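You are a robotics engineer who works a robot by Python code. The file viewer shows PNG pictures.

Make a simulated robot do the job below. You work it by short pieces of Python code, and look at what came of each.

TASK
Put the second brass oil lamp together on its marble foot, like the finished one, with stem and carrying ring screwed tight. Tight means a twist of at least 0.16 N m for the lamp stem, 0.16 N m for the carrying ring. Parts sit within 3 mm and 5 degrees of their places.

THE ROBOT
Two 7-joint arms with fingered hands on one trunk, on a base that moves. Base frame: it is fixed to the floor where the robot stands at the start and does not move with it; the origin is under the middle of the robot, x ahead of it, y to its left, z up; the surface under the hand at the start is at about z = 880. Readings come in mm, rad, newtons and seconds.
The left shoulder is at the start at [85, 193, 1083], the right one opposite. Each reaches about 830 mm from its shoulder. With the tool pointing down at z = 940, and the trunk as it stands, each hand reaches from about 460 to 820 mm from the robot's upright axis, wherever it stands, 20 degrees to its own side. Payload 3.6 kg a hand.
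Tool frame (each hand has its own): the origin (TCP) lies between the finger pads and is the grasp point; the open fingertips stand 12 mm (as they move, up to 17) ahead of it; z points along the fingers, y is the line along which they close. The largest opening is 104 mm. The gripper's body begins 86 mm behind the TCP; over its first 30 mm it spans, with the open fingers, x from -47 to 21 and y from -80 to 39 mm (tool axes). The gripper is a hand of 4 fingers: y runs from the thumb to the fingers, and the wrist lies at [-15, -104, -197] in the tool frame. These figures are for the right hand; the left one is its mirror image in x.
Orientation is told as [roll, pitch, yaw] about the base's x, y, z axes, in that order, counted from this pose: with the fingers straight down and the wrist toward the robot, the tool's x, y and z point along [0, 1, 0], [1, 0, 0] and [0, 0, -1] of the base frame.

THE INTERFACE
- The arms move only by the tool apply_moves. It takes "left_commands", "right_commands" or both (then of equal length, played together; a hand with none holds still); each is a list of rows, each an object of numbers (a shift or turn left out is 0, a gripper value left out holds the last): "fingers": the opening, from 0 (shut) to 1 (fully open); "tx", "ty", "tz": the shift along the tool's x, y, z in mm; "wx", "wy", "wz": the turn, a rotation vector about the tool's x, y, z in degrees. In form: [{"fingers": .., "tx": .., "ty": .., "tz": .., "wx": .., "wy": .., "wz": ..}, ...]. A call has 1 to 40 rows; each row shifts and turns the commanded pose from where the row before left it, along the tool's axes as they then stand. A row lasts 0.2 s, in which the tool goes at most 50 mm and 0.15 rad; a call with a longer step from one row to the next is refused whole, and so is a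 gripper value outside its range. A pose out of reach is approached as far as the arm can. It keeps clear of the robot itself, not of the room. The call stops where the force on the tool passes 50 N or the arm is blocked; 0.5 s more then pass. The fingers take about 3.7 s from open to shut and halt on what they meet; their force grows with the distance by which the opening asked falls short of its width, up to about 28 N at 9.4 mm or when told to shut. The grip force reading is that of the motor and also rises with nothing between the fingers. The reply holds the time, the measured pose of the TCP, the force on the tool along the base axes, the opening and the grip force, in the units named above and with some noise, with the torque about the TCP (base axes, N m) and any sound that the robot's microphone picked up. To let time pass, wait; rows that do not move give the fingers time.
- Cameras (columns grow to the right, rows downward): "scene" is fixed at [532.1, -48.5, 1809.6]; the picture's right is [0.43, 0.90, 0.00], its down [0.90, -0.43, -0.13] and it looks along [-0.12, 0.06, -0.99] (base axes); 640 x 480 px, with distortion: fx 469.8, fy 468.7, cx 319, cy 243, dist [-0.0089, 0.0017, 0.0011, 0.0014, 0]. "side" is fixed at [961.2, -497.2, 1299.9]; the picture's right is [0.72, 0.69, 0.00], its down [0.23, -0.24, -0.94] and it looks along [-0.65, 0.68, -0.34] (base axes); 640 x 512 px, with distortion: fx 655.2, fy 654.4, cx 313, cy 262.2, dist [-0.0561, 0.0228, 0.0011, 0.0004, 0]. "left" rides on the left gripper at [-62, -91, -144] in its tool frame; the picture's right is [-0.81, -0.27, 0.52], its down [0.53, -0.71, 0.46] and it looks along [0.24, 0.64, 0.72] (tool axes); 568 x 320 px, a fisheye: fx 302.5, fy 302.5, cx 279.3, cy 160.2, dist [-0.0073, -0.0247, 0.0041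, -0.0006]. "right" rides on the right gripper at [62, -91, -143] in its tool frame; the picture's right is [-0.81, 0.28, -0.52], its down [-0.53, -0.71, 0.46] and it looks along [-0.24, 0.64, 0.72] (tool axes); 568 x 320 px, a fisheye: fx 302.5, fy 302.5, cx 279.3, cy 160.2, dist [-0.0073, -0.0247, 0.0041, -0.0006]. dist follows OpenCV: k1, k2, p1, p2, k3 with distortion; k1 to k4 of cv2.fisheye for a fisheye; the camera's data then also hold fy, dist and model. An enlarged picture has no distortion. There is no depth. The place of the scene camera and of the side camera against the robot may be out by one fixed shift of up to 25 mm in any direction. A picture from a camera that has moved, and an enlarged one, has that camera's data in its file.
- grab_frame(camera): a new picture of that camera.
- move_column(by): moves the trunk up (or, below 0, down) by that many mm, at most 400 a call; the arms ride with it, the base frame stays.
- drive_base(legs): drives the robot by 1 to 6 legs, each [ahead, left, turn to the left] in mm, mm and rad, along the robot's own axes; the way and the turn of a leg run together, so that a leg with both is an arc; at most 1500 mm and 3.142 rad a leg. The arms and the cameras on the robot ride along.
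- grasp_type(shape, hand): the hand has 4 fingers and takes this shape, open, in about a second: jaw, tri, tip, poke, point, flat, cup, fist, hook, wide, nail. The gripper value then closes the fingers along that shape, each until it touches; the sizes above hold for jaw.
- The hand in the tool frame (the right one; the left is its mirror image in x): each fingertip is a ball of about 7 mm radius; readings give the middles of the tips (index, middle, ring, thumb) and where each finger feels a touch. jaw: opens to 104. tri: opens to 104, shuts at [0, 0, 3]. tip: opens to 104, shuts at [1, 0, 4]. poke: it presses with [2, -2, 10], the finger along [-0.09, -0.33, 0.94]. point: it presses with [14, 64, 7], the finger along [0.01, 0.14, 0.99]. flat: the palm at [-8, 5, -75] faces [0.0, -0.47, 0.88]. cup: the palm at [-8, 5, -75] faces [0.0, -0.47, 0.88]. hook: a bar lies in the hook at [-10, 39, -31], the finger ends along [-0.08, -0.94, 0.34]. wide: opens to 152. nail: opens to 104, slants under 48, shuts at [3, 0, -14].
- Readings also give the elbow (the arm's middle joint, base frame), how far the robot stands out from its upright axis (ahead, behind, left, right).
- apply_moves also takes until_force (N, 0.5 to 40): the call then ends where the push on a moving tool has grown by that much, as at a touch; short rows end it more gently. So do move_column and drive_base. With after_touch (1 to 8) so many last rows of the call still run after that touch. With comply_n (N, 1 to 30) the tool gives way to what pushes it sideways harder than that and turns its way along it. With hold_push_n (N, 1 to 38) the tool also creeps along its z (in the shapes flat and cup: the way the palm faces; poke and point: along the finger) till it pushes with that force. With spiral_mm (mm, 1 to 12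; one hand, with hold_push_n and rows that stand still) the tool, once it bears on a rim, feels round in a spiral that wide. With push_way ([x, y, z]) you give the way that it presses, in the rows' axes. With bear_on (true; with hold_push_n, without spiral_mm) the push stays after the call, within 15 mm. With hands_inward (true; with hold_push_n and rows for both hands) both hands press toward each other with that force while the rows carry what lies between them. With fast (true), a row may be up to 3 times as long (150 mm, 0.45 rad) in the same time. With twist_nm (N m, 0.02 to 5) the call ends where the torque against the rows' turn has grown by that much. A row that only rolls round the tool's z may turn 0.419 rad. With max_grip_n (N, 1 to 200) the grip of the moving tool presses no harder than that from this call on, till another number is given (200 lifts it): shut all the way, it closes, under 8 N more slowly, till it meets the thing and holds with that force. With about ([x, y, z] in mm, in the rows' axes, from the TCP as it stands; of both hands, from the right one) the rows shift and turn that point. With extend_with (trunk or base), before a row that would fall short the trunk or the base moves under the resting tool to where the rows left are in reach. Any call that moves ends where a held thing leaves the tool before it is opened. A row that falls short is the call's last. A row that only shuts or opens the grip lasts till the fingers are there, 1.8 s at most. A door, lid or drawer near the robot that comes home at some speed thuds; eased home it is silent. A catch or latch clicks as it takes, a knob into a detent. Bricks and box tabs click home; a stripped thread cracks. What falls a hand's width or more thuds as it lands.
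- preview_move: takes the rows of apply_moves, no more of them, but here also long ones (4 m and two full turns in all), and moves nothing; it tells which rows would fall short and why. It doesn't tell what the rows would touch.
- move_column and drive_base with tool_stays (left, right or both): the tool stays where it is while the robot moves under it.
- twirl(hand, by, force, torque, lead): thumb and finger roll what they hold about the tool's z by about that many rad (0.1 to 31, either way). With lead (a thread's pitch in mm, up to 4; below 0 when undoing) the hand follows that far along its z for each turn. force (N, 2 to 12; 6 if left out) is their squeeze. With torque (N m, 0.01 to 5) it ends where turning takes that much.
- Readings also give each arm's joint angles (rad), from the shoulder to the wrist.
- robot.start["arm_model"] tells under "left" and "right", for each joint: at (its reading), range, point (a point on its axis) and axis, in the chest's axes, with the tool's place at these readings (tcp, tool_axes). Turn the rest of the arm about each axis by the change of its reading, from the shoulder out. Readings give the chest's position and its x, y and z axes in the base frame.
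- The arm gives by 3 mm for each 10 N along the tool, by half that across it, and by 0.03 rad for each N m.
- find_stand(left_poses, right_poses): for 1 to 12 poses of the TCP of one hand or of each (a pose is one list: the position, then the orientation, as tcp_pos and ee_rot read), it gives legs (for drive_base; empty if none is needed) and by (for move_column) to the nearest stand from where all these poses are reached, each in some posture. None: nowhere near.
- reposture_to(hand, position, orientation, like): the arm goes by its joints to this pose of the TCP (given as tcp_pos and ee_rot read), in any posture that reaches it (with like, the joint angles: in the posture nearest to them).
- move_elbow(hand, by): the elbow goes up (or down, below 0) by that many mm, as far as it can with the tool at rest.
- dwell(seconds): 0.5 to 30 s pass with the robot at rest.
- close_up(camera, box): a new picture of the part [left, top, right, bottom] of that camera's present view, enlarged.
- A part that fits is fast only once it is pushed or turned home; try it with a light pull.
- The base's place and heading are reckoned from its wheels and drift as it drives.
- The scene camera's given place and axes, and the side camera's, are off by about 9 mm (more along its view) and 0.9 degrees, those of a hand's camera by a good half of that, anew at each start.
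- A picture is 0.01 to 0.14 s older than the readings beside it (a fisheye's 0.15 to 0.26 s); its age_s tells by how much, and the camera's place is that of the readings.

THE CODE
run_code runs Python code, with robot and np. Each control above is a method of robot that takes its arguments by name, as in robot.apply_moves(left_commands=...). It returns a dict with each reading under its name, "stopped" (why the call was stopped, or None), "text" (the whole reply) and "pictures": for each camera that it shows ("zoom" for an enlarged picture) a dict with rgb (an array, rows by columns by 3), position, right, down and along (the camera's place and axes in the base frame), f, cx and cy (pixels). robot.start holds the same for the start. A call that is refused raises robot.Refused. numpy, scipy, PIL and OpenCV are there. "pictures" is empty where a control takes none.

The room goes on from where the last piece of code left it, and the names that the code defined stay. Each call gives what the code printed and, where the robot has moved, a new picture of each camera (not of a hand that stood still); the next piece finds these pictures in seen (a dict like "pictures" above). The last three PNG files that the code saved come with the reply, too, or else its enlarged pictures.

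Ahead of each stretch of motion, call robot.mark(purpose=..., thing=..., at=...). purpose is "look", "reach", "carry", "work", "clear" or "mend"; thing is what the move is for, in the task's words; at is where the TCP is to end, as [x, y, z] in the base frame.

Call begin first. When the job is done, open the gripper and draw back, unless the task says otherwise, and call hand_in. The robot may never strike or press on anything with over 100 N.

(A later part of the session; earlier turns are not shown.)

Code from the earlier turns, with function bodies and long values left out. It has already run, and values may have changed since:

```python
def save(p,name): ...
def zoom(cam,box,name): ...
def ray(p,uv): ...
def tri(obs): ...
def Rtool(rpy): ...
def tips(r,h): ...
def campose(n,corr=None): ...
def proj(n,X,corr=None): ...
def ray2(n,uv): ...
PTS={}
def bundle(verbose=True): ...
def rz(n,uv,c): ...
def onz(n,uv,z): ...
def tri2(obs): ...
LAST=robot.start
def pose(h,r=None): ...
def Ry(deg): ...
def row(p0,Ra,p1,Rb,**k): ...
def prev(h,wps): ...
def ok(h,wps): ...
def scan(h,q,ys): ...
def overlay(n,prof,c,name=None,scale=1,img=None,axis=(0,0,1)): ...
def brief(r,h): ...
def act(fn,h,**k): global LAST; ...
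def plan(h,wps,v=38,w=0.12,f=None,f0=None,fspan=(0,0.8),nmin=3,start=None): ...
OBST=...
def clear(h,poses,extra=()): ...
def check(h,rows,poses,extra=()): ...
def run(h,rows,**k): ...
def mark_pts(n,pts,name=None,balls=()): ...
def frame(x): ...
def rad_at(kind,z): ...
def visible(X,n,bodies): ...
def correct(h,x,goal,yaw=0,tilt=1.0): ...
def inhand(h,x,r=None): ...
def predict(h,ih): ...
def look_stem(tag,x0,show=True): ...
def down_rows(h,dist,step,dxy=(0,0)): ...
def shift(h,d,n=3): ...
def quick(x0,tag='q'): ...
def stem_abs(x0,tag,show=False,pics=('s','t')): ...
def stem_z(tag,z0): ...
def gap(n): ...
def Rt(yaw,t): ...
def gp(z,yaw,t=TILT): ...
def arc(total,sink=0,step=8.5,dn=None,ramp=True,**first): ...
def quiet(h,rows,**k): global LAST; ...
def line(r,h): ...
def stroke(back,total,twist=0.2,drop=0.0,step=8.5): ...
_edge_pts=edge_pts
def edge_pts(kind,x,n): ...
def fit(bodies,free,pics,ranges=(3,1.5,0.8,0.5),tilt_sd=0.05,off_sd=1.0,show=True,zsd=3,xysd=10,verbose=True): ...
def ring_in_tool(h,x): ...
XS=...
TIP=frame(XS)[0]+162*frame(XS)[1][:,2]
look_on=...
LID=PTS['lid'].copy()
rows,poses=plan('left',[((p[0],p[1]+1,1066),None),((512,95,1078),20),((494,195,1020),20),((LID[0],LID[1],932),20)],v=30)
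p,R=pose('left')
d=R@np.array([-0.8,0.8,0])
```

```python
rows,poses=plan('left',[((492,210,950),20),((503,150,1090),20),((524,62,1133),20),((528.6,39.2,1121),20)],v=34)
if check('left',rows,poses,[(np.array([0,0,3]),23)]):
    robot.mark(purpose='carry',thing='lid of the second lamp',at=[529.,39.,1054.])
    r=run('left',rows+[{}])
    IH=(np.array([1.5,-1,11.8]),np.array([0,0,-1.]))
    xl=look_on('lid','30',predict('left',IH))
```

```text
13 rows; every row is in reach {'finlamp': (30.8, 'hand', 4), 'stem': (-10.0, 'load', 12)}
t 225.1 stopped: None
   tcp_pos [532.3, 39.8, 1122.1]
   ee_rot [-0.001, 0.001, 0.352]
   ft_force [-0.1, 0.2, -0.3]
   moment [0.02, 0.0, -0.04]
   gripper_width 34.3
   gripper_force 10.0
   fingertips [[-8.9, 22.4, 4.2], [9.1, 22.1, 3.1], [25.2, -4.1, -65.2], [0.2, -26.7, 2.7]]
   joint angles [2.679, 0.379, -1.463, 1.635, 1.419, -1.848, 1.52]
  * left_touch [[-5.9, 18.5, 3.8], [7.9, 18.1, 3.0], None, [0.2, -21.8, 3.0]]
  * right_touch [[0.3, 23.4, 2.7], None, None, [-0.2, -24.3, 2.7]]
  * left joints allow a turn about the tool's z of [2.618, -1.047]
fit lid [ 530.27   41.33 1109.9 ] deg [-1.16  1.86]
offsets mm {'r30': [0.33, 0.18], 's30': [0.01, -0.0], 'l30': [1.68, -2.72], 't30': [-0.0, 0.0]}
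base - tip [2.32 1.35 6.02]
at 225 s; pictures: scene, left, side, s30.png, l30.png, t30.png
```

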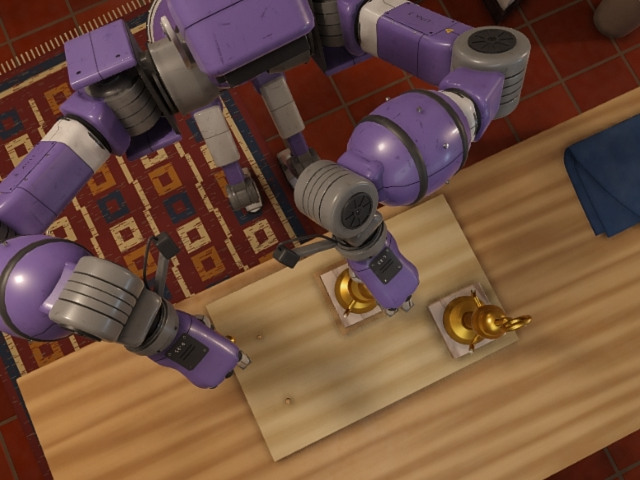

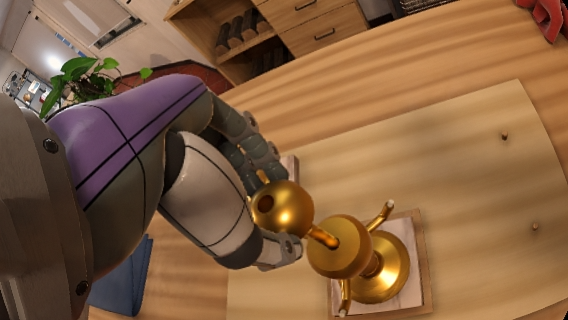

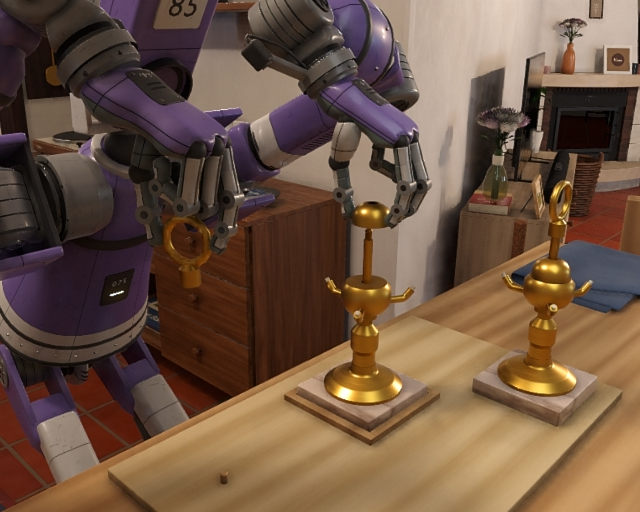

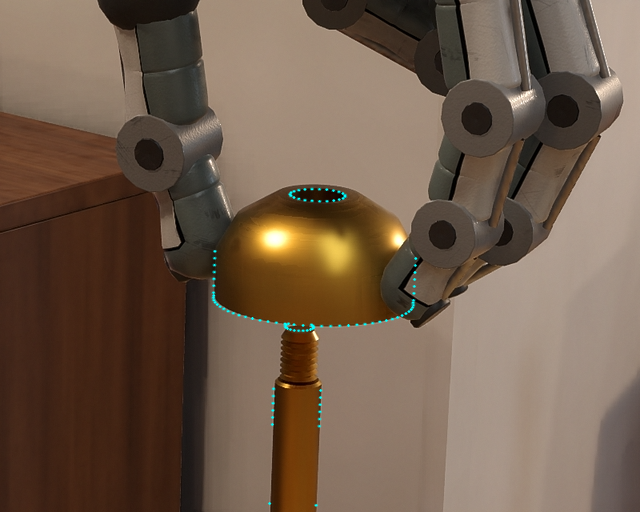

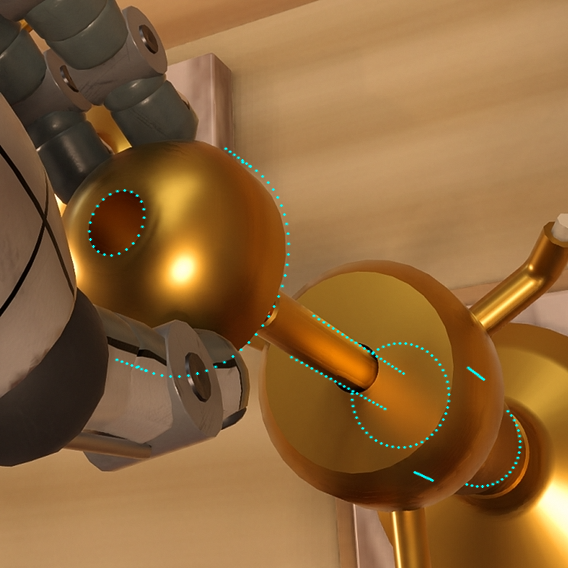

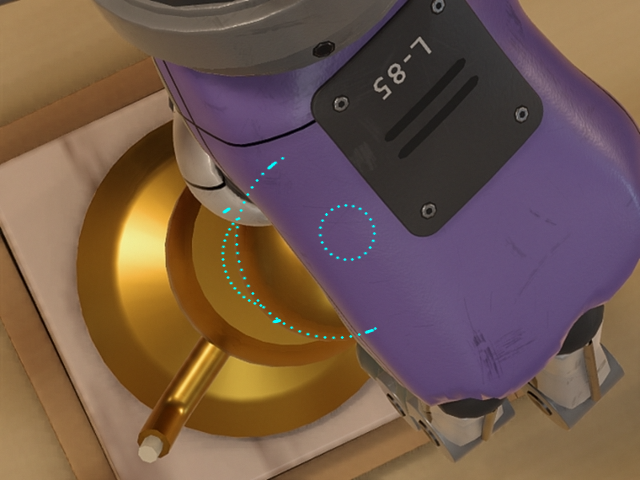

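```python
zoom('side',[320,250,425,350],'s30b')
XRES=fit({'stem':XS,'res':[*XS[:2],1005.9,0,0]},['res'],['s30b','r30'],off_sd={'s':0.01,'r':1},xysd=1,tilt_sd=0.002,zsd=0.3,show=False)['res']
def look_on(kind,tag,x0,fixed,show=True,new=True,tilt_sd=0.005):
    if new:
        zoom('side',[320,165,425,265],'s'+tag);zoom('left',[235,140,385,290],'l'+tag);zoom('right',[60,0,170,110],'r'+tag)
    B=fit({**fixed,kind:x0},[kind],['r'+tag,'s'+tag,'l'+tag],off_sd={'s':0.01,'t':0.01,'l':2,'r':2},show=show,tilt_sd=tilt_sd)
    print('base - tip',(B[kind][:3]-TIP).round(2));return B[kind]
FX={'stem':XS,'res':XRES}
xl=look_on('lid','30',[*xl[:3],0,0],FX,show=False,new=True)
e=xl[:2]-TIP[:2]
if np.linalg.norm(e-[2.3,1.35])<1.5:
    IH=inhand('left',xl)
    r=run('left',shift('left',[-0.75*e[0],-0.75*e[1],-3.5],2)+shift('left',[0,0,-8],4),until_force=2.5)
    xl=look_on('lid','31',predict('left',IH),FX)
```

```text
fit res [ 528.14   39.2  1006.21] deg [0.   0.12]
offsets mm {'s30b': [0.0, -0.0], 'r30': [0.31, 0.36]}
fit lid [ 529.64   42.44 1110.06] deg [0.04 0.57]
offsets mm {'r30': [0.24, 0.27], 's30': [0.0, 0.0], 'l30': [3.59, -1.11]}
base - tip [1.69 2.47 6.19]
t 226.6 stopped: None
   tcp_pos [531.0, 37.9, 1109.4]
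   ee_rot [-0.001, 0.001, 0.352]
   ft_force [0.1, 0.4, 0.1]
   moment [0.0, 0.02, 0.03]
   gripper_width 34.3
   gripper_force 10.2
   fingertips [[-8.9, 22.4, 4.2], [9.1, 22.1, 3.1], [24.8, -3.6, -66.6], [-1.0, -26.7, 2.3]]
   joint angles [2.658, 0.386, -1.468, 1.67, 1.408, -1.841, 1.55]
  * left_touch [[-6.9, 18.0, 3.8], [7.2, 18.0, 3.1], None, [-0.4, -22.1, 3.8]]
  * right_touch [[-0.2, 24.0, 2.4], None, None, [-0.7, -24.3, 3.7]]
  * left joints allow a turn about the tool's z of [2.618, -1.222]
fit lid [ 529.64   38.1  1098.26] deg [0.27 0.1 ]
offsets mm {'r31': [0.13, 0.35], 's31': [0.0, 0.0], 'l31': [-0.01, 0.75]}
base - tip [ 1.69 -1.87 -5.62]
at 227 s; pictures: scene, left, side, r31.png, s31.png, l31.png
```

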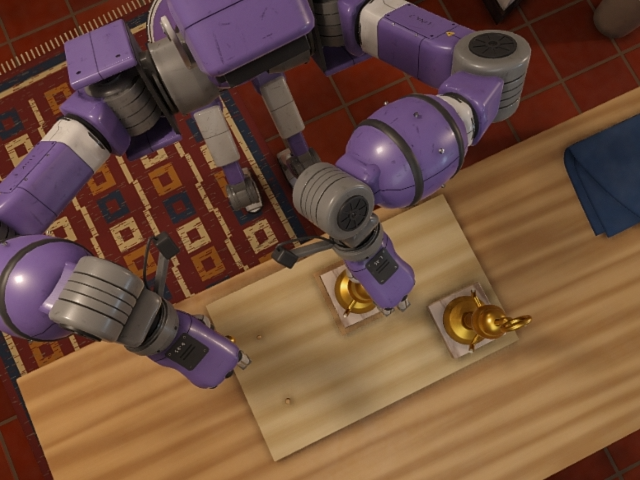

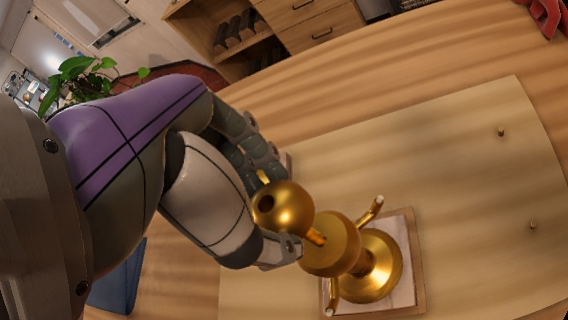

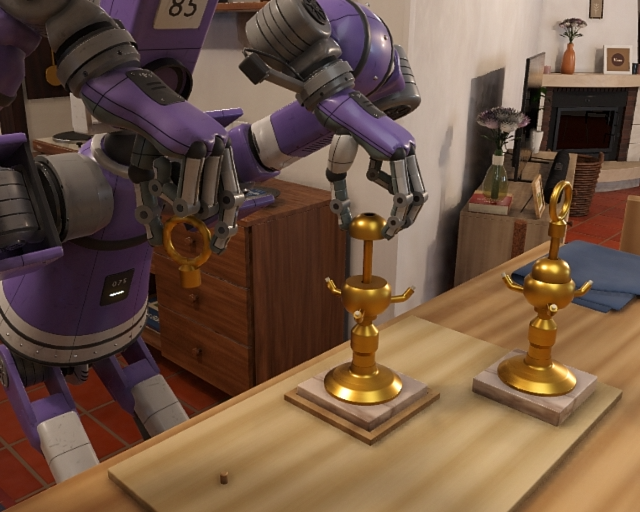

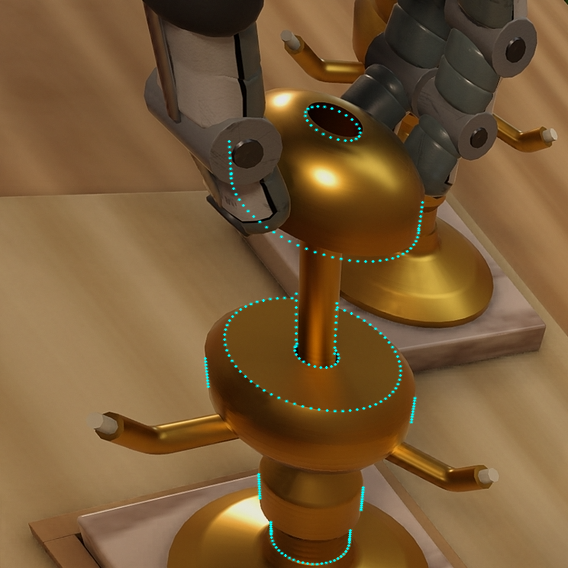

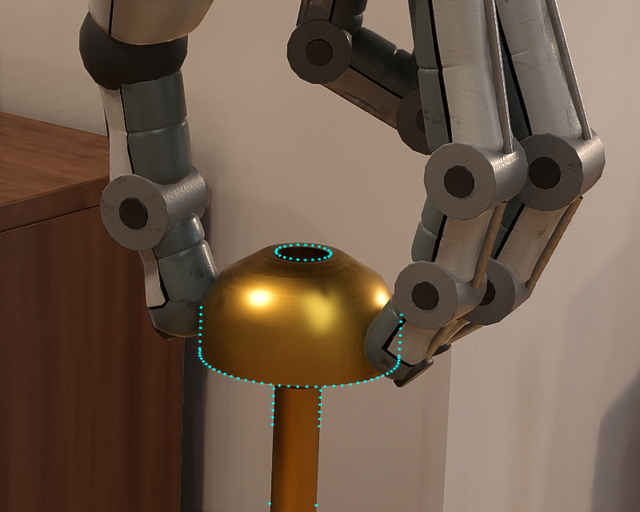

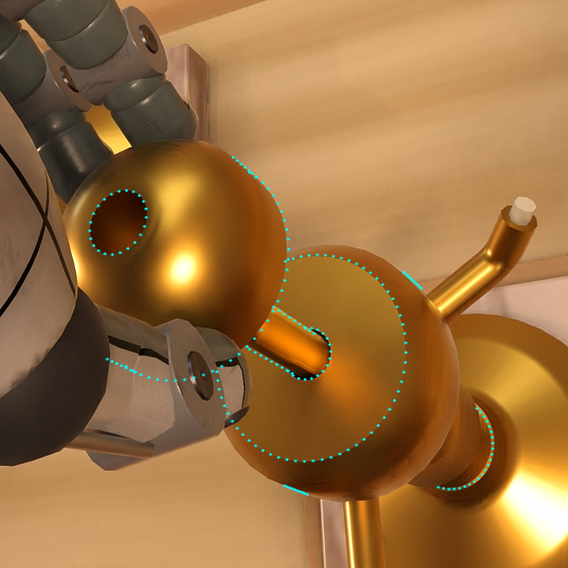

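```python
IH=inhand('left',xl)
rows=shift('left',[-1.1,1.2,-3],2)+shift('left',[0,0,-9],3)+shift('left',[0,0,-38],8)+shift('left',[0,0,-11],6)
r=run('left',rows,until_force=3)
zoom('side',[310,190,430,320],'s32')
xl=fit({**FX,'lid':predict('left',IH)},['lid'],['s32'],off_sd=0.01,xysd=0.7,tilt_sd=0.01)['lid']
```

```text
t 231.0 stopped: stopped in row 19 (left hand): the force on the tool changed by as much as was asked; the commanded pose now lies on the row's line, as far along as the tool got
   tcp_pos [529.1, 38.4, 1052.8]
   ee_rot [-0.001, -0.001, 0.352]
   ft_force [-0.6, 0.1, 0.9]
   moment [0.02, 0.01, 0.02]
   gripper_width 34.0
   gripper_force 9.6
   fingertips [[-8.9, 22.4, 4.2], [9.1, 22.1, 3.1], [24.8, -3.6, -66.6], [0.1, -27.0, 2.8]]
   joint angles [2.56, 0.422, -1.501, 1.801, 1.335, -1.801, 1.649]
  * left_touch [[-6.1, 18.3, 4.2], [6.5, 18.3, 3.6], None, [0.0, -22.4, 2.4]]
  * right_touch [[-0.4, 23.1, 3.1], None, None, [-1.1, -25.5, 3.3]]
  * left joints allow a turn about the tool's z of [2.793, -1.571]
  * stopped in row 19 (left hand) the force on the tool changed by as much as was asked; the commanded pose now lies on the row's line, as far along as the tool got
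fit lid [ 527.74   38.87 1041.58] deg [0.61 0.55]
offsets mm {'s32': [0.0, -0.0]}
at 231 s; pictures: scene, left, side, s32.png
```

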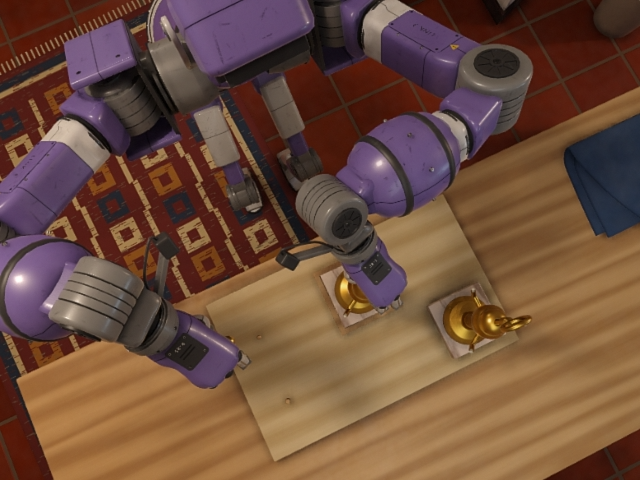

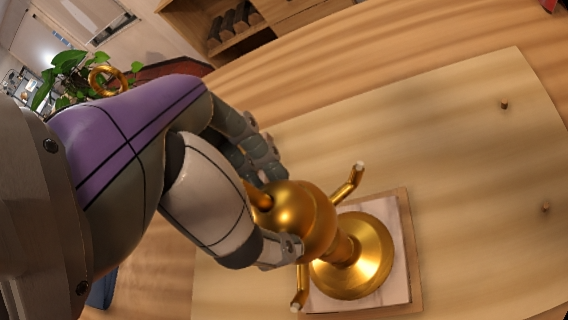

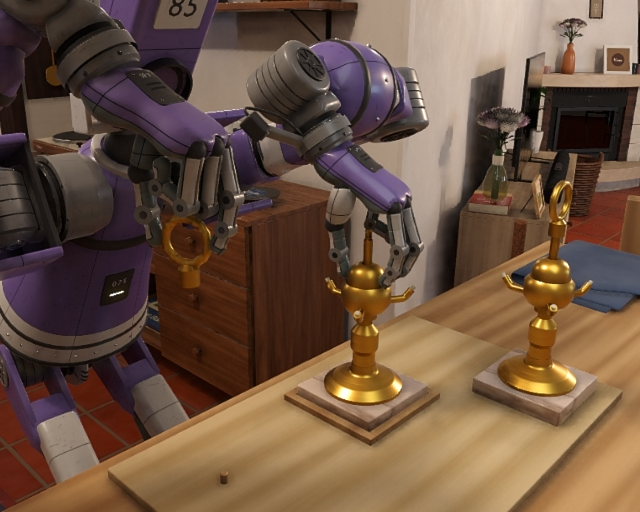

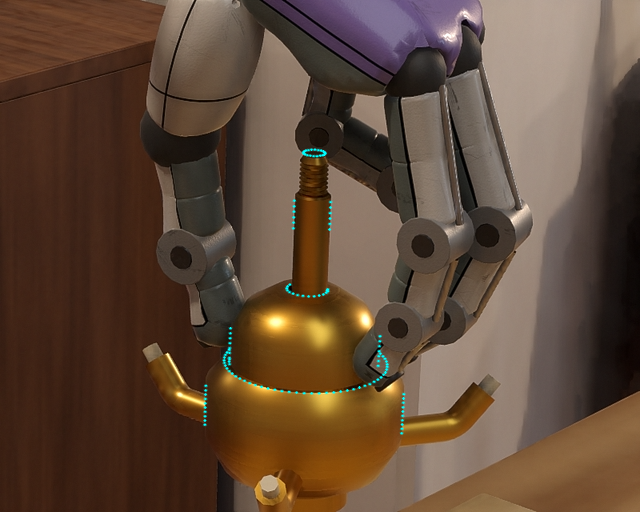

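```python
robot.mark(purpose='clear',thing='lid of the second lamp',at=[490.,270.,1170.])
r=run('left',[{'fingers':0.54}])
p,R=pose('left')
rows,poses=plan('left',[((p[0]-0.5,p[1]+2,1084),None),((510,100,1115),15),((490,270,1170),-35)],v=34)
if check('left',rows,poses):
    r=run('left',rows)
    zoom('side',[320,200,420,330],'s33');zoom('right',[60,0,170,110],'r33');zoom('scene',[330,250,405,325],'t33')
    B=fit({'stem':XS,'res':XRES,'lid':[*XRES[:2],1042,0,0]},['stem','res','lid'],['s33','r33','t33'],off_sd={'s':0.01,'t':0.01,'r':1},xysd=1.5,tilt_sd=0.002,zsd=0.3,ranges=(1.5,0.8,0.5),show=False)
    FX=B;XS=B['stem'];TIP=frame(XS)[0]+162*frame(XS)[1][:,2];print(TIP)
    zoom('side',[135,200,240,300],'s34');zoom('right',[210,110,370,290],'r34')
    p,R=pose('right');x0=[*(p+R@np.array([-1.5,-1.7,43])),0,0,np.radians(25)]
    xg=fit({'ring':x0},['ring'],['s34','r34'],off_sd={'s':1.0,'r':0.2})['ring'];print(inhand('right',xg),ring_in_tool('right',xg))
```

```text
t 232.3 stopped: None
   tcp_pos [529.1, 38.4, 1052.5]
   ee_rot [-0.001, 0.001, 0.352]
   ft_force [-0.2, 0.1, 0.4]
   moment [0.01, 0.02, -0.05]
   gripper_width 55.8
   gripper_force 0.1
   fingertips [[-8.4, 34.9, 3.2], [9.3, 34.3, 3.6], [24.7, -8.0, -56.7], [0.2, -36.3, 2.4]]
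   joint angles [2.56, 0.422, -1.501, 1.801, 1.335, -1.801, 1.649]
  * left_mean force [0.02, 0.24, 0.51]
  * right_mean force [-0.1, 0.0, -0.8]
  * right_touch [[0.0, 22.8, 3.6], None, None, [0.3, -26.2, 2.5]]
  * left joints allow a turn about the tool's z of [2.793, -1.571]
14 rows; every row is in reach {'finlamp': (72.6, 'hand', 6), 'stem': (-5.0, 'hand', 0)}
t 235.4 stopped: None
   tcp_pos [490.2, 271.6, 1171.3]
   ee_rot [-0.002, -0.002, -0.605]
   ft_force [-0.3, 0.4, 0.1]
   moment [0.01, 0.0, 0.0]
   gripper_width 56.0
   gripper_force 0.0
   fingertips [[-8.4, 34.9, 3.2], [9.3, 34.3, 3.6], [25.2, -7.4, -56.0], [0.2, -36.3, 2.4]]
   joint angles [2.594, 1.065, -1.173, 1.595, 1.824, -1.681, 0.068]
  * right_touch [[-0.5, 23.1, 2.8], None, None, [-1.3, -24.6, 3.0]]
  * left joints allow a turn about the tool's z of [1.047, -1.396]
fit stem [527.66  40.46 941.22] deg [ 0.07 -0.18]
fit res [ 527.76   39.53 1006.09] deg [-0.03  0.02]
fit lid [ 527.57   39.29 1041.76] deg [ 0.02 -0.05]
offsets mm {'s33': [0.01, -0.0], 'r33': [1.11, -0.21], 't33': [-0.01, -0.01]}
[ 527.86188245   39.94332413 1103.21790205]
fit ring [ 517.02 -185.93 1097.94] deg [-1.49 -0.81 25.3 ]
offsets mm {'s34': [-0.82, -2.73], 'r34': [0.22, -0.09]}
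(array([-0.58414292,  1.26800724, 43.655312  ]), array([-0.0018172 , -0.03151903, -0.9995015 ])) (array([-0.66,  0.01,  3.68]), 0.4)
at 235 s; pictures: scene, left, side, t33.png, s34.png, r34.png
```

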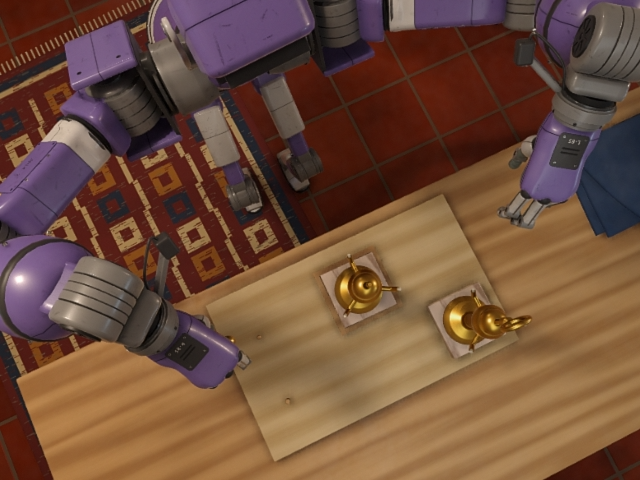

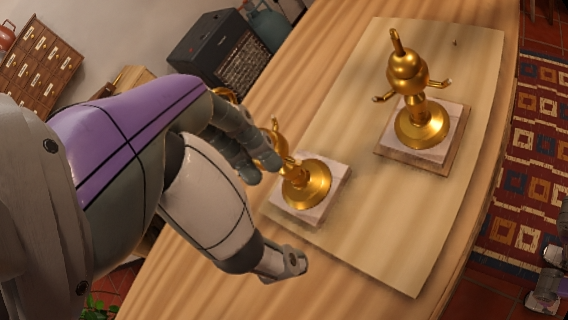

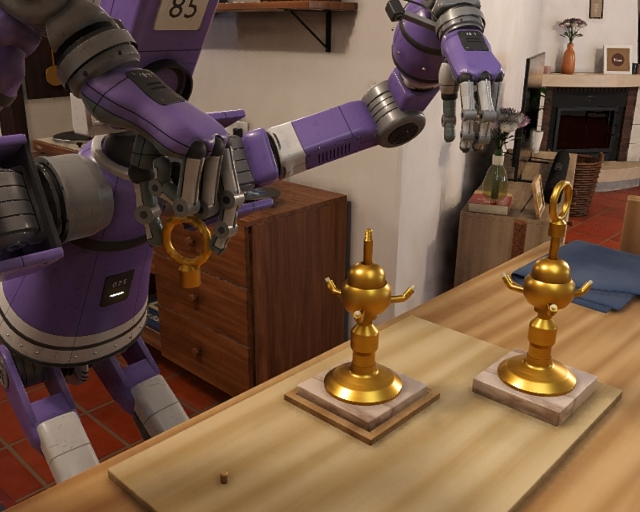

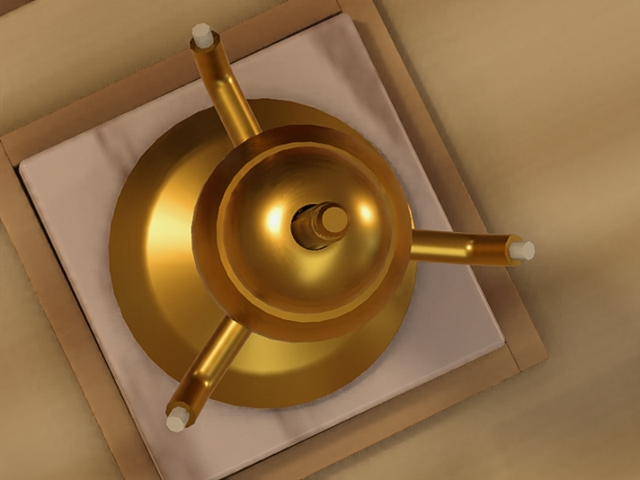

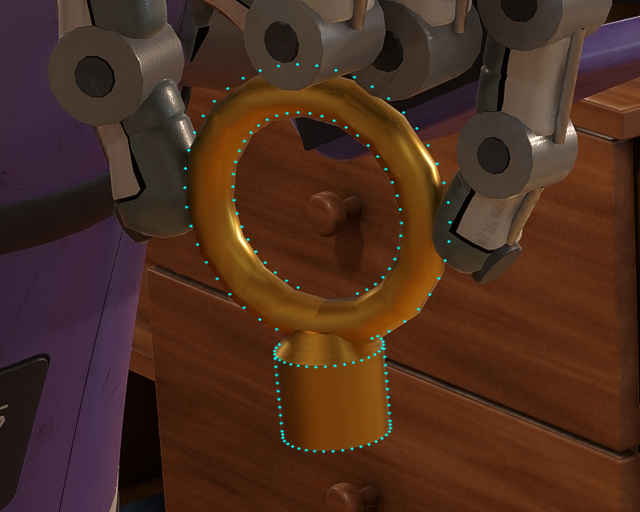

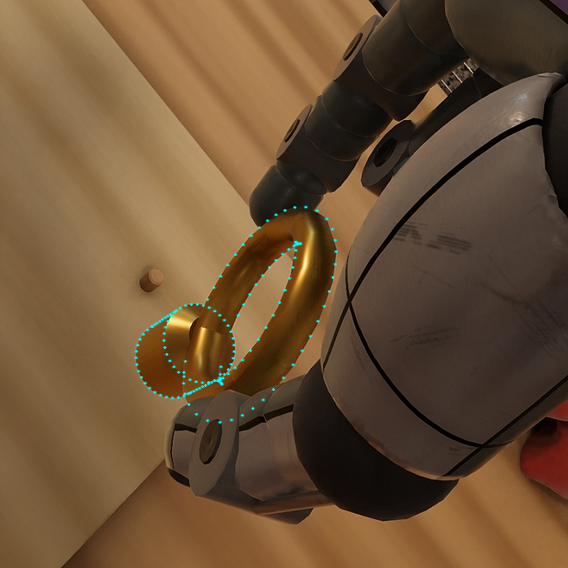

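```python
RZ,RR,Rr=39.2,19.75,3.85
def edge_pts(kind,x,n):
    X,T=_edge_pts(kind,x,n)
    if kind!='ring': return X,T
    c,R=frame(x);o,_=campose(n);e=R@np.array([np.cos(x[5]),np.sin(x[5]),0]);a=R[:,2]
    th=np.linspace(-1.2,np.pi+1.2,40)
    C=c+RZ*a+RR*(np.outer(np.cos(th),e)+np.outer(np.sin(th),a));t=-np.outer(np.sin(th),e)+np.outer(np.cos(th),a)
    nn=np.cross(t,C-o);nn/=np.linalg.norm(nn,axis=1)[:,None]
    return np.vstack([X,C+Rr*nn,C-Rr*nn]),np.vstack([T,t,t])
def ring_in_tool(h,x):
    p,R=pose(h);c,Rb=frame(x);e=R.T@Rb@np.array([np.cos(x[5]),np.sin(x[5]),0]);e*=np.sign(e[1])
    return (R.T@(c+RZ*Rb[:,2]-p)).round(2),round(float(np.degrees(np.arctan2(e[0],e[1]))),1)
xg=fit({'ring':xg},['ring'],['s34','r34'],off_sd={'s':1.0,'r':0.2},show=False)['ring'];IH=inhand('right',xg);print(IH)
TIP=np.array([527.8,39.9,1103.7]);XS=np.array([527.8,39.9,941.7,0,0]);FX['stem']=XS
q,Rq=correct('right',xg,TIP+[-0.5,-1,5],yaw=27,tilt=0.8)
rows,poses=plan('right',[((q[0]-2,q[1]-40,q[2]+12),Rq),(q,Rq)],v=34)
if check('right',rows,poses):
    robot.mark(purpose='carry',thing='carrying ring',at=[float(q[0]),float(q[1]),1141.])
    r=run('right',rows+[{},{}])
    def look_ring(tag,x0,show=True,tilt_sd=0.03):
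        zoom('side',[330,165,410,275],'s'+tag);zoom('right',[200,150,330,280],'r'+tag);zoom('left',[345,0,435,90],'l'+tag)
        B=fit({**FX,'ring':x0},['ring'],['l'+tag,'s'+tag,'r'+tag],off_sd={'s':0.3,'l':2,'r':2},show=show,tilt_sd=tilt_sd)
        print('base - tip',(B['ring'][:3]-TIP).round(2));return B['ring']
    xg=look_ring('35',predict('right',IH)+[LAST['right_ee_rot'][2]])
```

```text
fit ring [ 516.43 -185.88 1099.35] deg [-1.21 -0.9  25.56]
offsets mm {'s34': [-0.47, -1.39], 'r34': [0.0, 0.02]}
(array([-0.28896401,  0.75549936, 42.24490626]), array([-0.00534487, -0.02774644, -0.9996007 ]))
10 rows; every row is in reach {'finlamp': (116.0, 'hand', 9), 'stem': (34.9, 'hand', 9)}
t 237.9 stopped: None
   tcp_pos [527.4, 38.4, 1149.7]
   ee_rot [-0.007, 0.018, 0.908]
   ft_force [-0.3, -0.4, -0.7]
   moment [-0.01, 0.02, -0.02]
   gripper_width 41.1
   gripper_force 14.2
   fingertips [[1.3, 26.5, 4.3], [-9.6, -3.1, -58.3], [-25.1, -4.4, -66.3], [0.3, -30.2, 2.8]]
   joint angles [2.592, 0.358, -1.311, 1.41, -1.372, 1.414, -2.885]
  * left_mean force [-0.02, -0.24, -0.09]
  * right_mean force [-0.16, 0.28, -0.63]
  * right_touch [[0.1, 23.5, 2.6], None, None, [-0.8, -25.4, 2.3]]
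  * right joints allow a turn about the tool's z of [1.92, 0.0]
fit ring [ 526.36   39.04 1108.39] deg [-0.32 -0.38 52.34]
offsets mm {'l35': [-0.92, -1.08], 's35': [0.83, 0.15], 'r35': [0.98, -0.82]}
base - tip [-1.44 -0.86  4.69]
at 238 s; pictures: scene, right, side, l35.png, s35.png, r35.png
```

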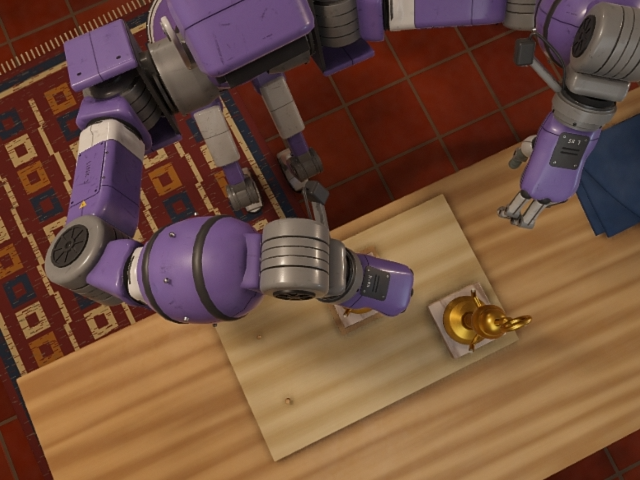

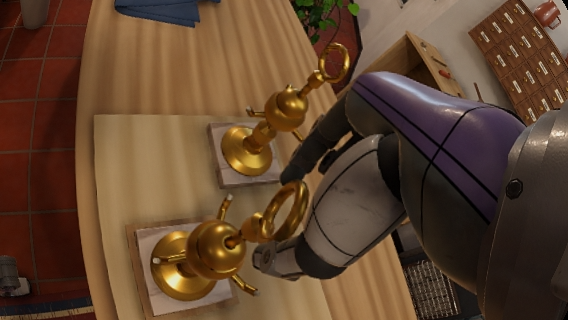

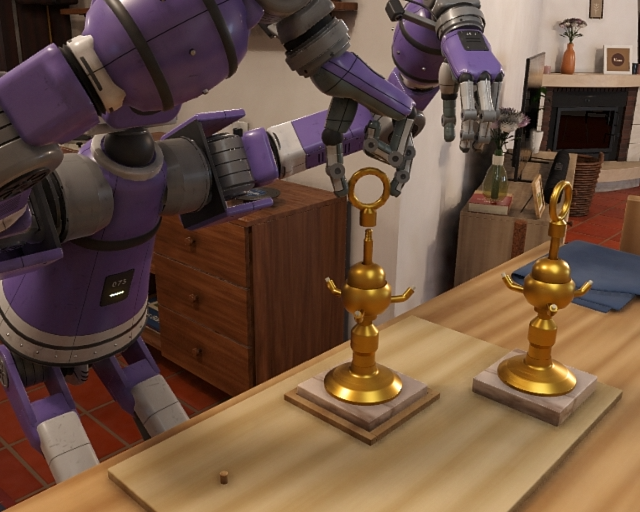

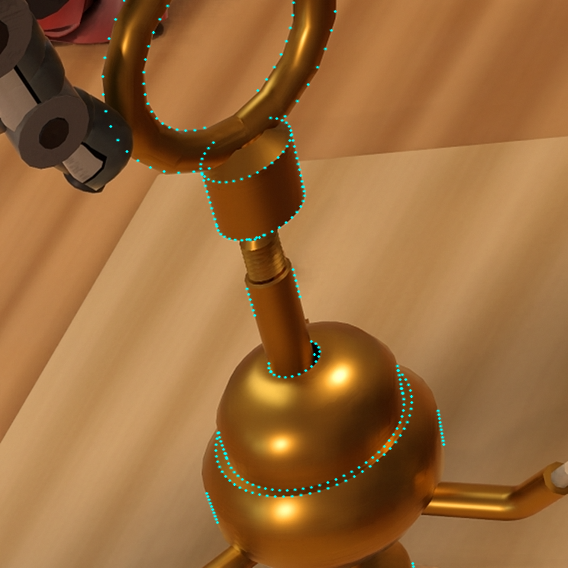

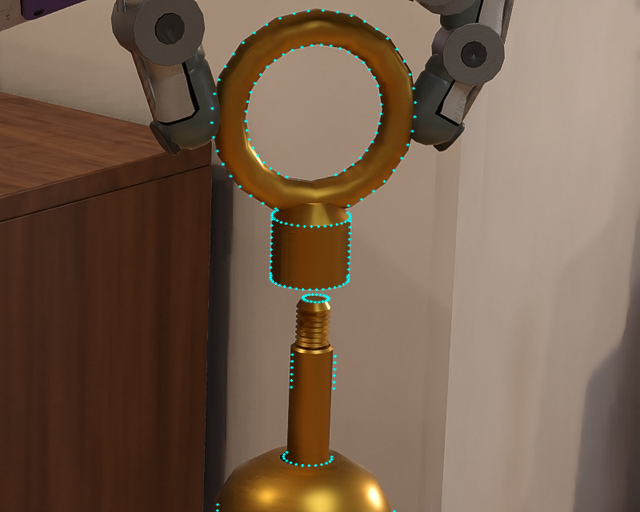

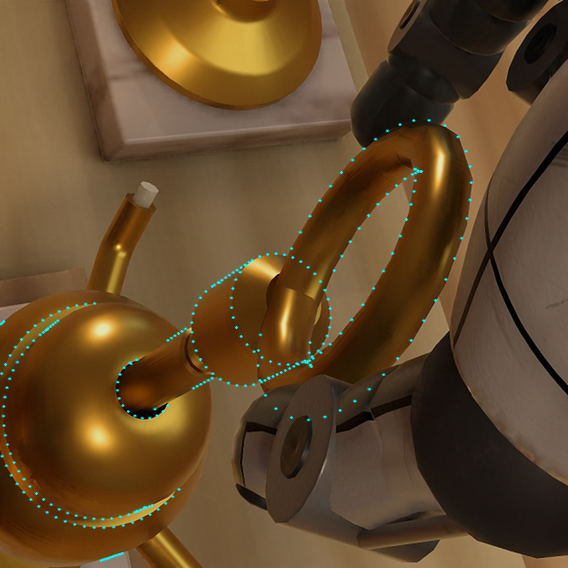

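```python
IH=inhand('right',xg)
r=run('right',shift('right',[0.4,0.35,-3],2)+down_rows('right',13,1.0),until_force=3)
def look_ring(tag,x0,show=True,tilt_sd=0.03):
    zoom('side',[330,165,410,275],'s'+tag);zoom('right',[200,150,330,280],'r'+tag);zoom('left',[345,0,435,90],'l'+tag)
    B=fit({**FX,'ring':x0},['ring'],['l'+tag,'s'+tag,'r'+tag],off_sd={'s':0.02,'l':2,'r':2},show=show,tilt_sd=tilt_sd)
    print('base - tip',(B['ring'][:3]-TIP).round(2));return B['ring']
xg=look_ring('36',predict('right',IH)+[LAST['right_ee_rot'][2]])
```

```text
t 241.3 stopped: stopped in row 15 (right hand): the force on the tool changed by as much as was asked; the commanded pose now lies on the row's line, as far along as the tool got
   tcp_pos [528.0, 39.0, 1138.8]
   ee_rot [-0.007, 0.018, 0.908]
   ft_force [1.0, 0.9, 1.6]
   moment [-0.03, 0.0, 0.0]
   gripper_width 41.1
   gripper_force 14.3
   fingertips [[1.3, 26.5, 4.3], [-9.6, -3.1, -58.3], [-25.1, -4.4, -66.3], [0.3, -30.2, 2.8]]
   joint angles [2.573, 0.368, -1.318, 1.44, -1.386, 1.396, -2.875]
  * right_touch [[-0.2, 22.5, 2.6], None, None, [-0.8, -25.5, 3.0]]
  * right joints allow a turn about the tool's z of [2.094, 0.0]
  * stopped in row 15 (right hand) the force on the tool changed by as much as was asked; the commanded pose now lies on the row's line, as far along as the tool got
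fit ring [ 528.03   39.8  1097.15] deg [ 1.000e-02 -1.500e-01  5.233e+01]
offsets mm {'l36': [-0.95, -0.79], 's36': [0.07, -0.01], 'r36': [0.66, -0.21]}
base - tip [ 0.23 -0.1  -6.55]
at 241 s; pictures: scene, right, side, l36.png, s36.png, r36.png
```

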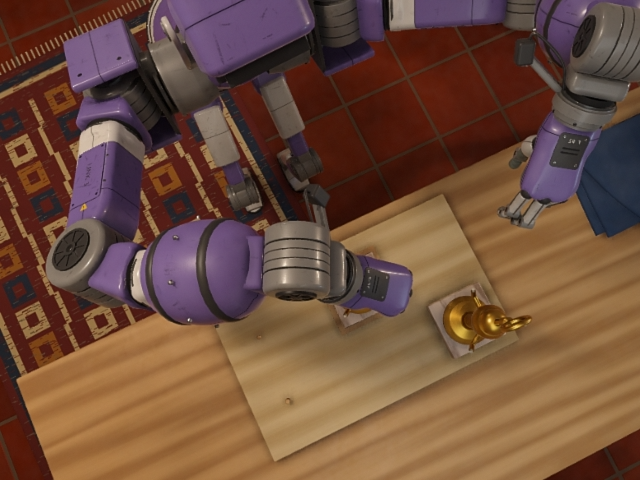

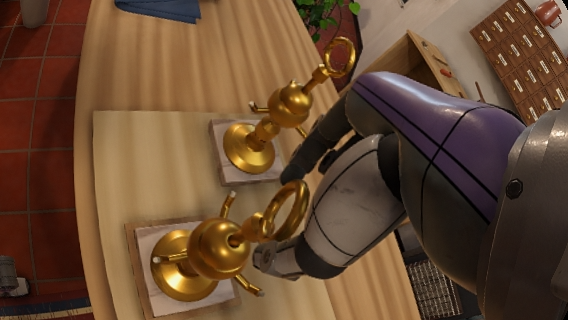

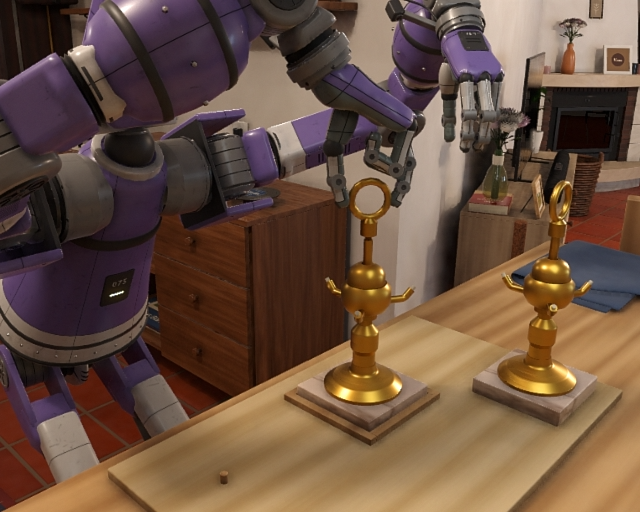

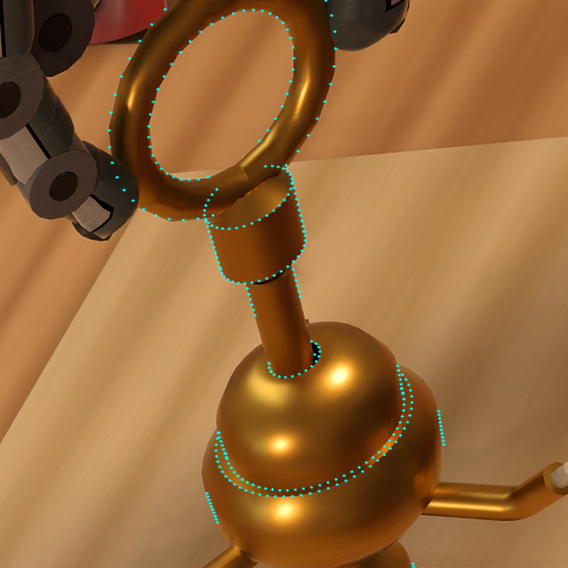

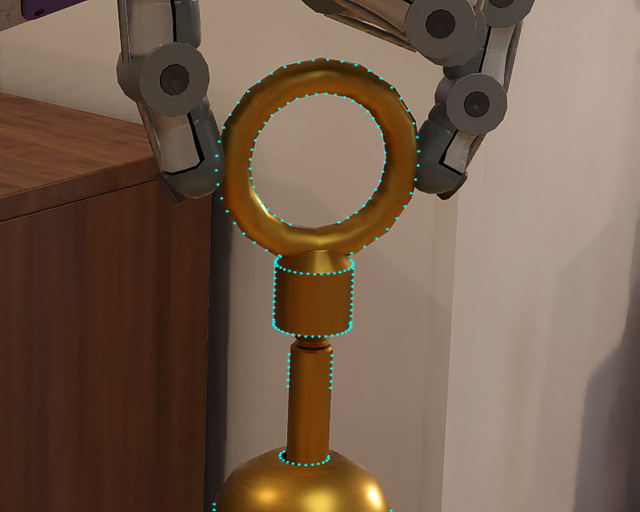

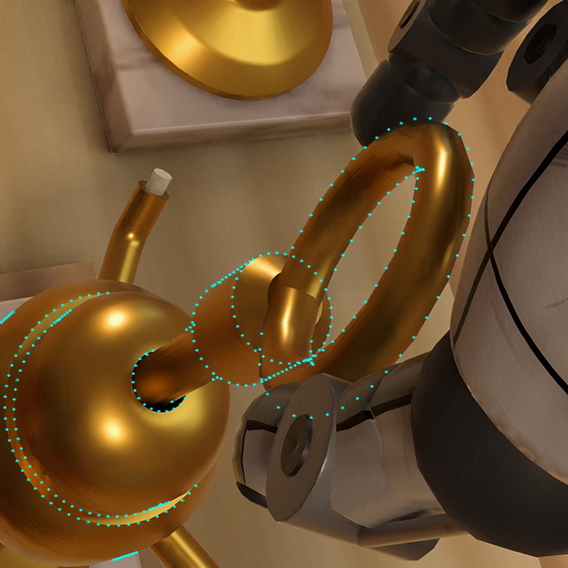

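```python
p,R=pose('right');dn=R.T@np.array([0,0,-1.])
robot.mark(purpose='work',thing='carrying ring',at=[float(p[0]),float(p[1]),float(p[2]-0.5)])
rows=arc(118,dn=dn)
print(robot.preview_move(right_commands=rows)['text'])
r=run('right',rows,about=[-0.7,-1.0,3.0],hold_push_n=2.5,push_way=dn.tolist(),twist_nm=0.12)
xg=look_ring('37',[*xg[:2],xg[2]-0.3,0,0,LAST['right_ee_rot'][2]],tilt_sd=0.01)
```

```text
every row is in reach
right fingertips at the last pose, as now bent (base frame): [[539.0, 16.0, 1134.0], [518.0, 38.0, 1197.0], [503.0, 33.0, 1205.0], [515.0, 67.0, 1136.0]]
t 244.7 stopped: None
   tcp_pos [528.3, 37.2, 1138.1]
   ee_rot [-0.006, 0.019, -1.153]
   ft_force [1.2, -0.2, 0.8]
   moment [-0.02, 0.01, 0.03]
   gripper_width 41.2
   gripper_force 14.2
   fingertips [[1.3, 26.5, 4.3], [-9.6, -3.1, -58.3], [-25.1, -4.4, -66.3], [0.9, -30.6, 3.2]]
   joint angles [2.902, -0.185, -1.892, 0.913, -1.288, 2.03, -1.131]
  * right_touch [[-0.1, 22.0, 3.1], None, None, [-0.2, -25.2, 3.5]]
  * right joints allow a turn about the tool's z of [0.0, -2.094]
fit ring [ 527.84   40.08 1096.88] deg [ -0.44  -0.65 -66.49]
offsets mm {'l37': [-1.06, -1.02], 's37': [0.06, 0.02], 'r37': [2.84, -0.94]}
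base - tip [ 0.04  0.18 -6.82]
at 245 s; pictures: scene, right, side, l37.png, s37.png, r37.png
```

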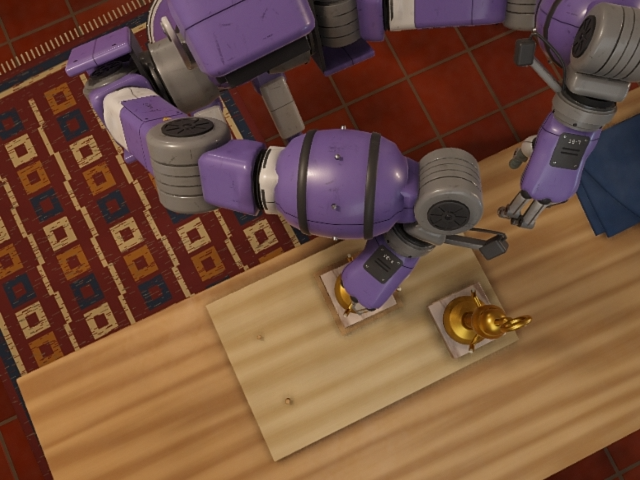

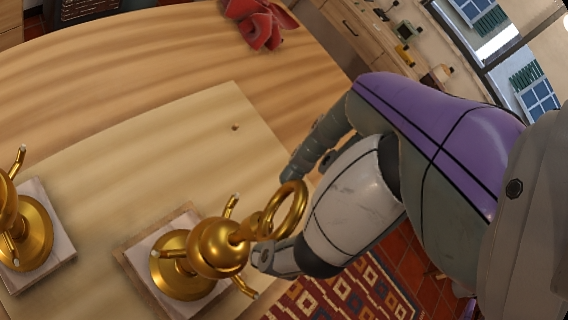

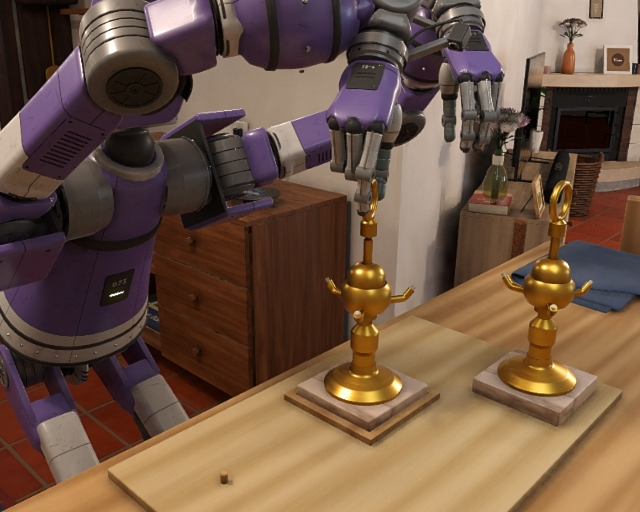

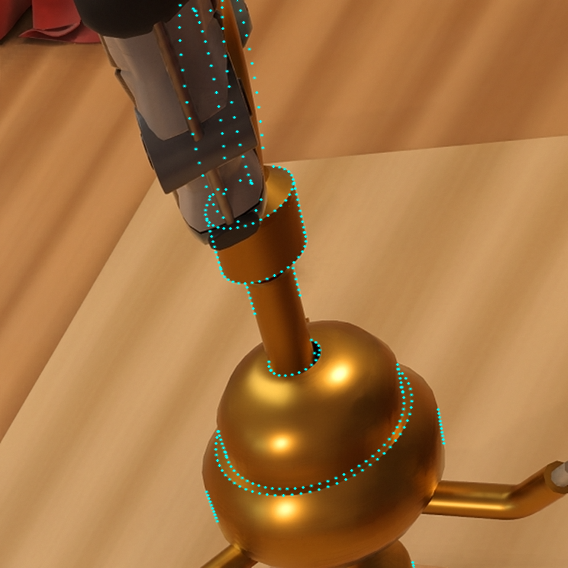

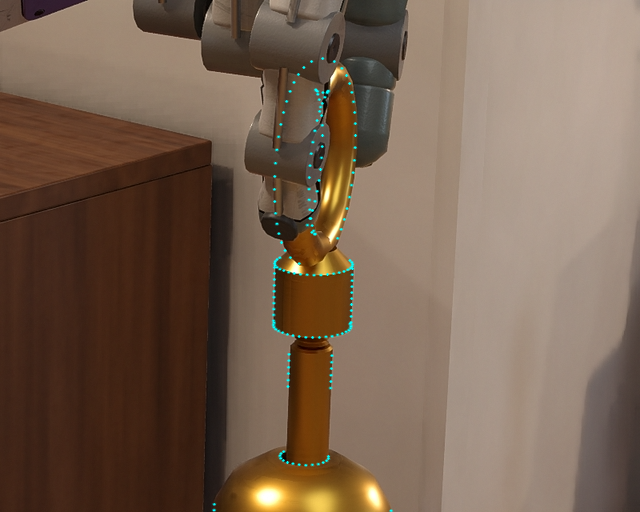

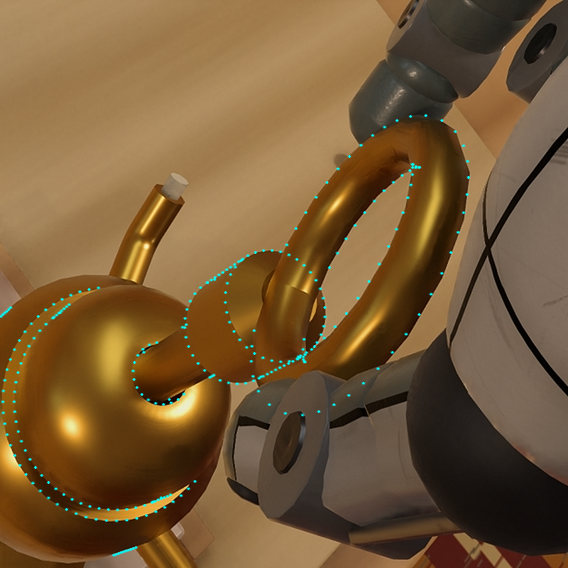

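```python
OBST['ring']=[((527.8,39.9,1136),24)]
W=[((490,20,1141),-62),((472,-60,1155),-35),((490,-220,1170),15)]
rows,poses=plan('right',W,v=34,w=0.135)
if check('right',rows,poses):
    robot.mark(purpose='clear',thing='carrying ring',at=[490.,-220.,1170.])
    r=run('right',[{'fingers':0.60}])
    rows,poses=plan('right',W,v=34,w=0.135);r=run('right',rows)
    def ring_abs(tag,x0,scene=True,show=True):
        zoom('side',[330,165,410,275],'s'+tag);pics=['s'+tag]
        if scene: zoom('scene',[335,250,405,320],'t'+tag);pics.append('t'+tag)
        return fit({'ring':x0},['ring'],pics,off_sd=0.01,tilt_sd=0.002,xysd=1,zsd=1,show=show,ranges=(1.5,0.8,0.5))['ring']
    xg=ring_abs('38',[*xg[:3],0,0,xg[5]])
    yw=np.degrees(xg[5])
    robot.mark(purpose='reach',thing='carrying ring',at=[float(xg[0]),float(xg[1]),1139.5])
    act(robot.grasp_type,'left',shape='tip',hand='left')
    rows,poses=plan('left',[((522,100,1195),yw+4),((xg[0],xg[1]+1,1178),yw)],v=34,f=0.62)
    if check('left',rows,poses):
        r=run('left',rows+[{}])
        zoom('left',[220,130,380,290],'l38')
        x=fit({'ring':xg},['ring'],['l38'],off_sd=0.01,tilt_sd=0.001,zsd=0.1)['ring'];print(ring_in_tool('left',x),ring_in_tool('left',xg))
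```

```text
14 rows; every row is in reach {'finlamp': (157.6, 'hand', 0), 'stem': (22.5, 'hand', 0), 'ring': (-24.0, 'hand', 0)}
t 246.2 stopped: None
   tcp_pos [527.6, 38.6, 1137.2]
   ee_rot [-0.008, 0.019, -1.151]
   ft_force [-0.2, -0.4, 0.5]
   moment [-0.03, 0.02, 0.02]
   gripper_width 64.2
   gripper_force 0.1
   fingertips [[0.1, 38.3, 3.4], [-8.6, -4.0, -48.3], [-24.8, -6.7, -56.6], [-0.1, -40.5, 3.3]]
   joint angles [2.923, -0.19, -1.932, 0.918, -1.246, 2.009, -1.136]
  * left_mean force [0.02, 0.04, 0.1]
  * right_mean force [0.89, 0.15, 0.61]
  * right joints allow a turn about the tool's z of [0.0, -2.094]
t 249.4 stopped: None
   tcp_pos [489.4, -220.5, 1171.3]
   ee_rot [0.003, -0.002, 0.255]
   ft_force [-0.1, -0.2, -0.8]
   moment [0.0, 0.0, 0.01]
   gripper_width 64.1
   gripper_force 0.1
   fingertips [[0.1, 38.3, 3.4], [-9.1, -4.5, -46.8], [-25.2, -6.8, -55.3], [-0.1, -40.5, 3.3]]
   joint angles [2.712, 0.988, -1.309, 1.766, -1.463, 1.663, -2.557]
  * right joints allow a turn about the tool's z of [1.047, -0.349]
fit ring [ 527.78   40.37 1096.62] deg [-9.000e-02  4.000e-02 -6.578e+01]
offsets mm {'s38': [0.01, -0.0], 't38': [-0.01, -0.0]}
t 250.3 stopped: None
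   tcp_pos [490.3, 271.4, 1171.1]
   ee_rot [0.0, 0.001, -0.604]
   ft_force [-0.5, 0.5, 0.3]
   moment [0.01, 0.0, -0.04]
   gripper_width 94.0
   gripper_force 0.0
   fingertips [[-0.4, 54.4, 3.1], [9.0, -4.4, -45.3], [25.2, -7.4, -56.0], [0.0, -58.0, 1.6]]
   joint angles [2.592, 1.066, -1.175, 1.597, 1.822, -1.679, 0.07]
10 rows; every row is in reach {'finlamp': (68.3, 'hand', 2), 'stem': (62.0, 'hand', 9), 'ring': (7.0, 'hand', 9)}
t 252.9 stopped: None
   tcp_pos [526.1, 40.6, 1178.0]
   ee_rot [0.002, 0.001, -1.148]
   ft_force [0.2, 0.9, 0.3]
   moment [0.0, -0.03, 0.02]
   gripper_width 65.5
   gripper_force 0.1
   fingertips [[-0.2, 39.2, 3.5], [9.1, -3.3, -46.7], [25.0, -7.2, -54.5], [-0.8, -40.5, 3.7]]
   joint angles [2.532, 0.489, -1.155, 1.325, 1.899, -1.571, -0.133]
  * left joints allow a turn about the tool's z of [0.873, -2.094]
fit ring [ 527.83   40.11 1096.64] deg [-6.000e-02  7.000e-02 -6.551e+01]
offsets mm {'l38': [0.0, -0.0]}
(array([ 1.27,  1.14, 42.16]), 0.3) (array([ 1.31,  0.9 , 42.18]), -0.0)
at 253 s; pictures: scene, right, left, side, s38.png, t38.png, l38.png
```

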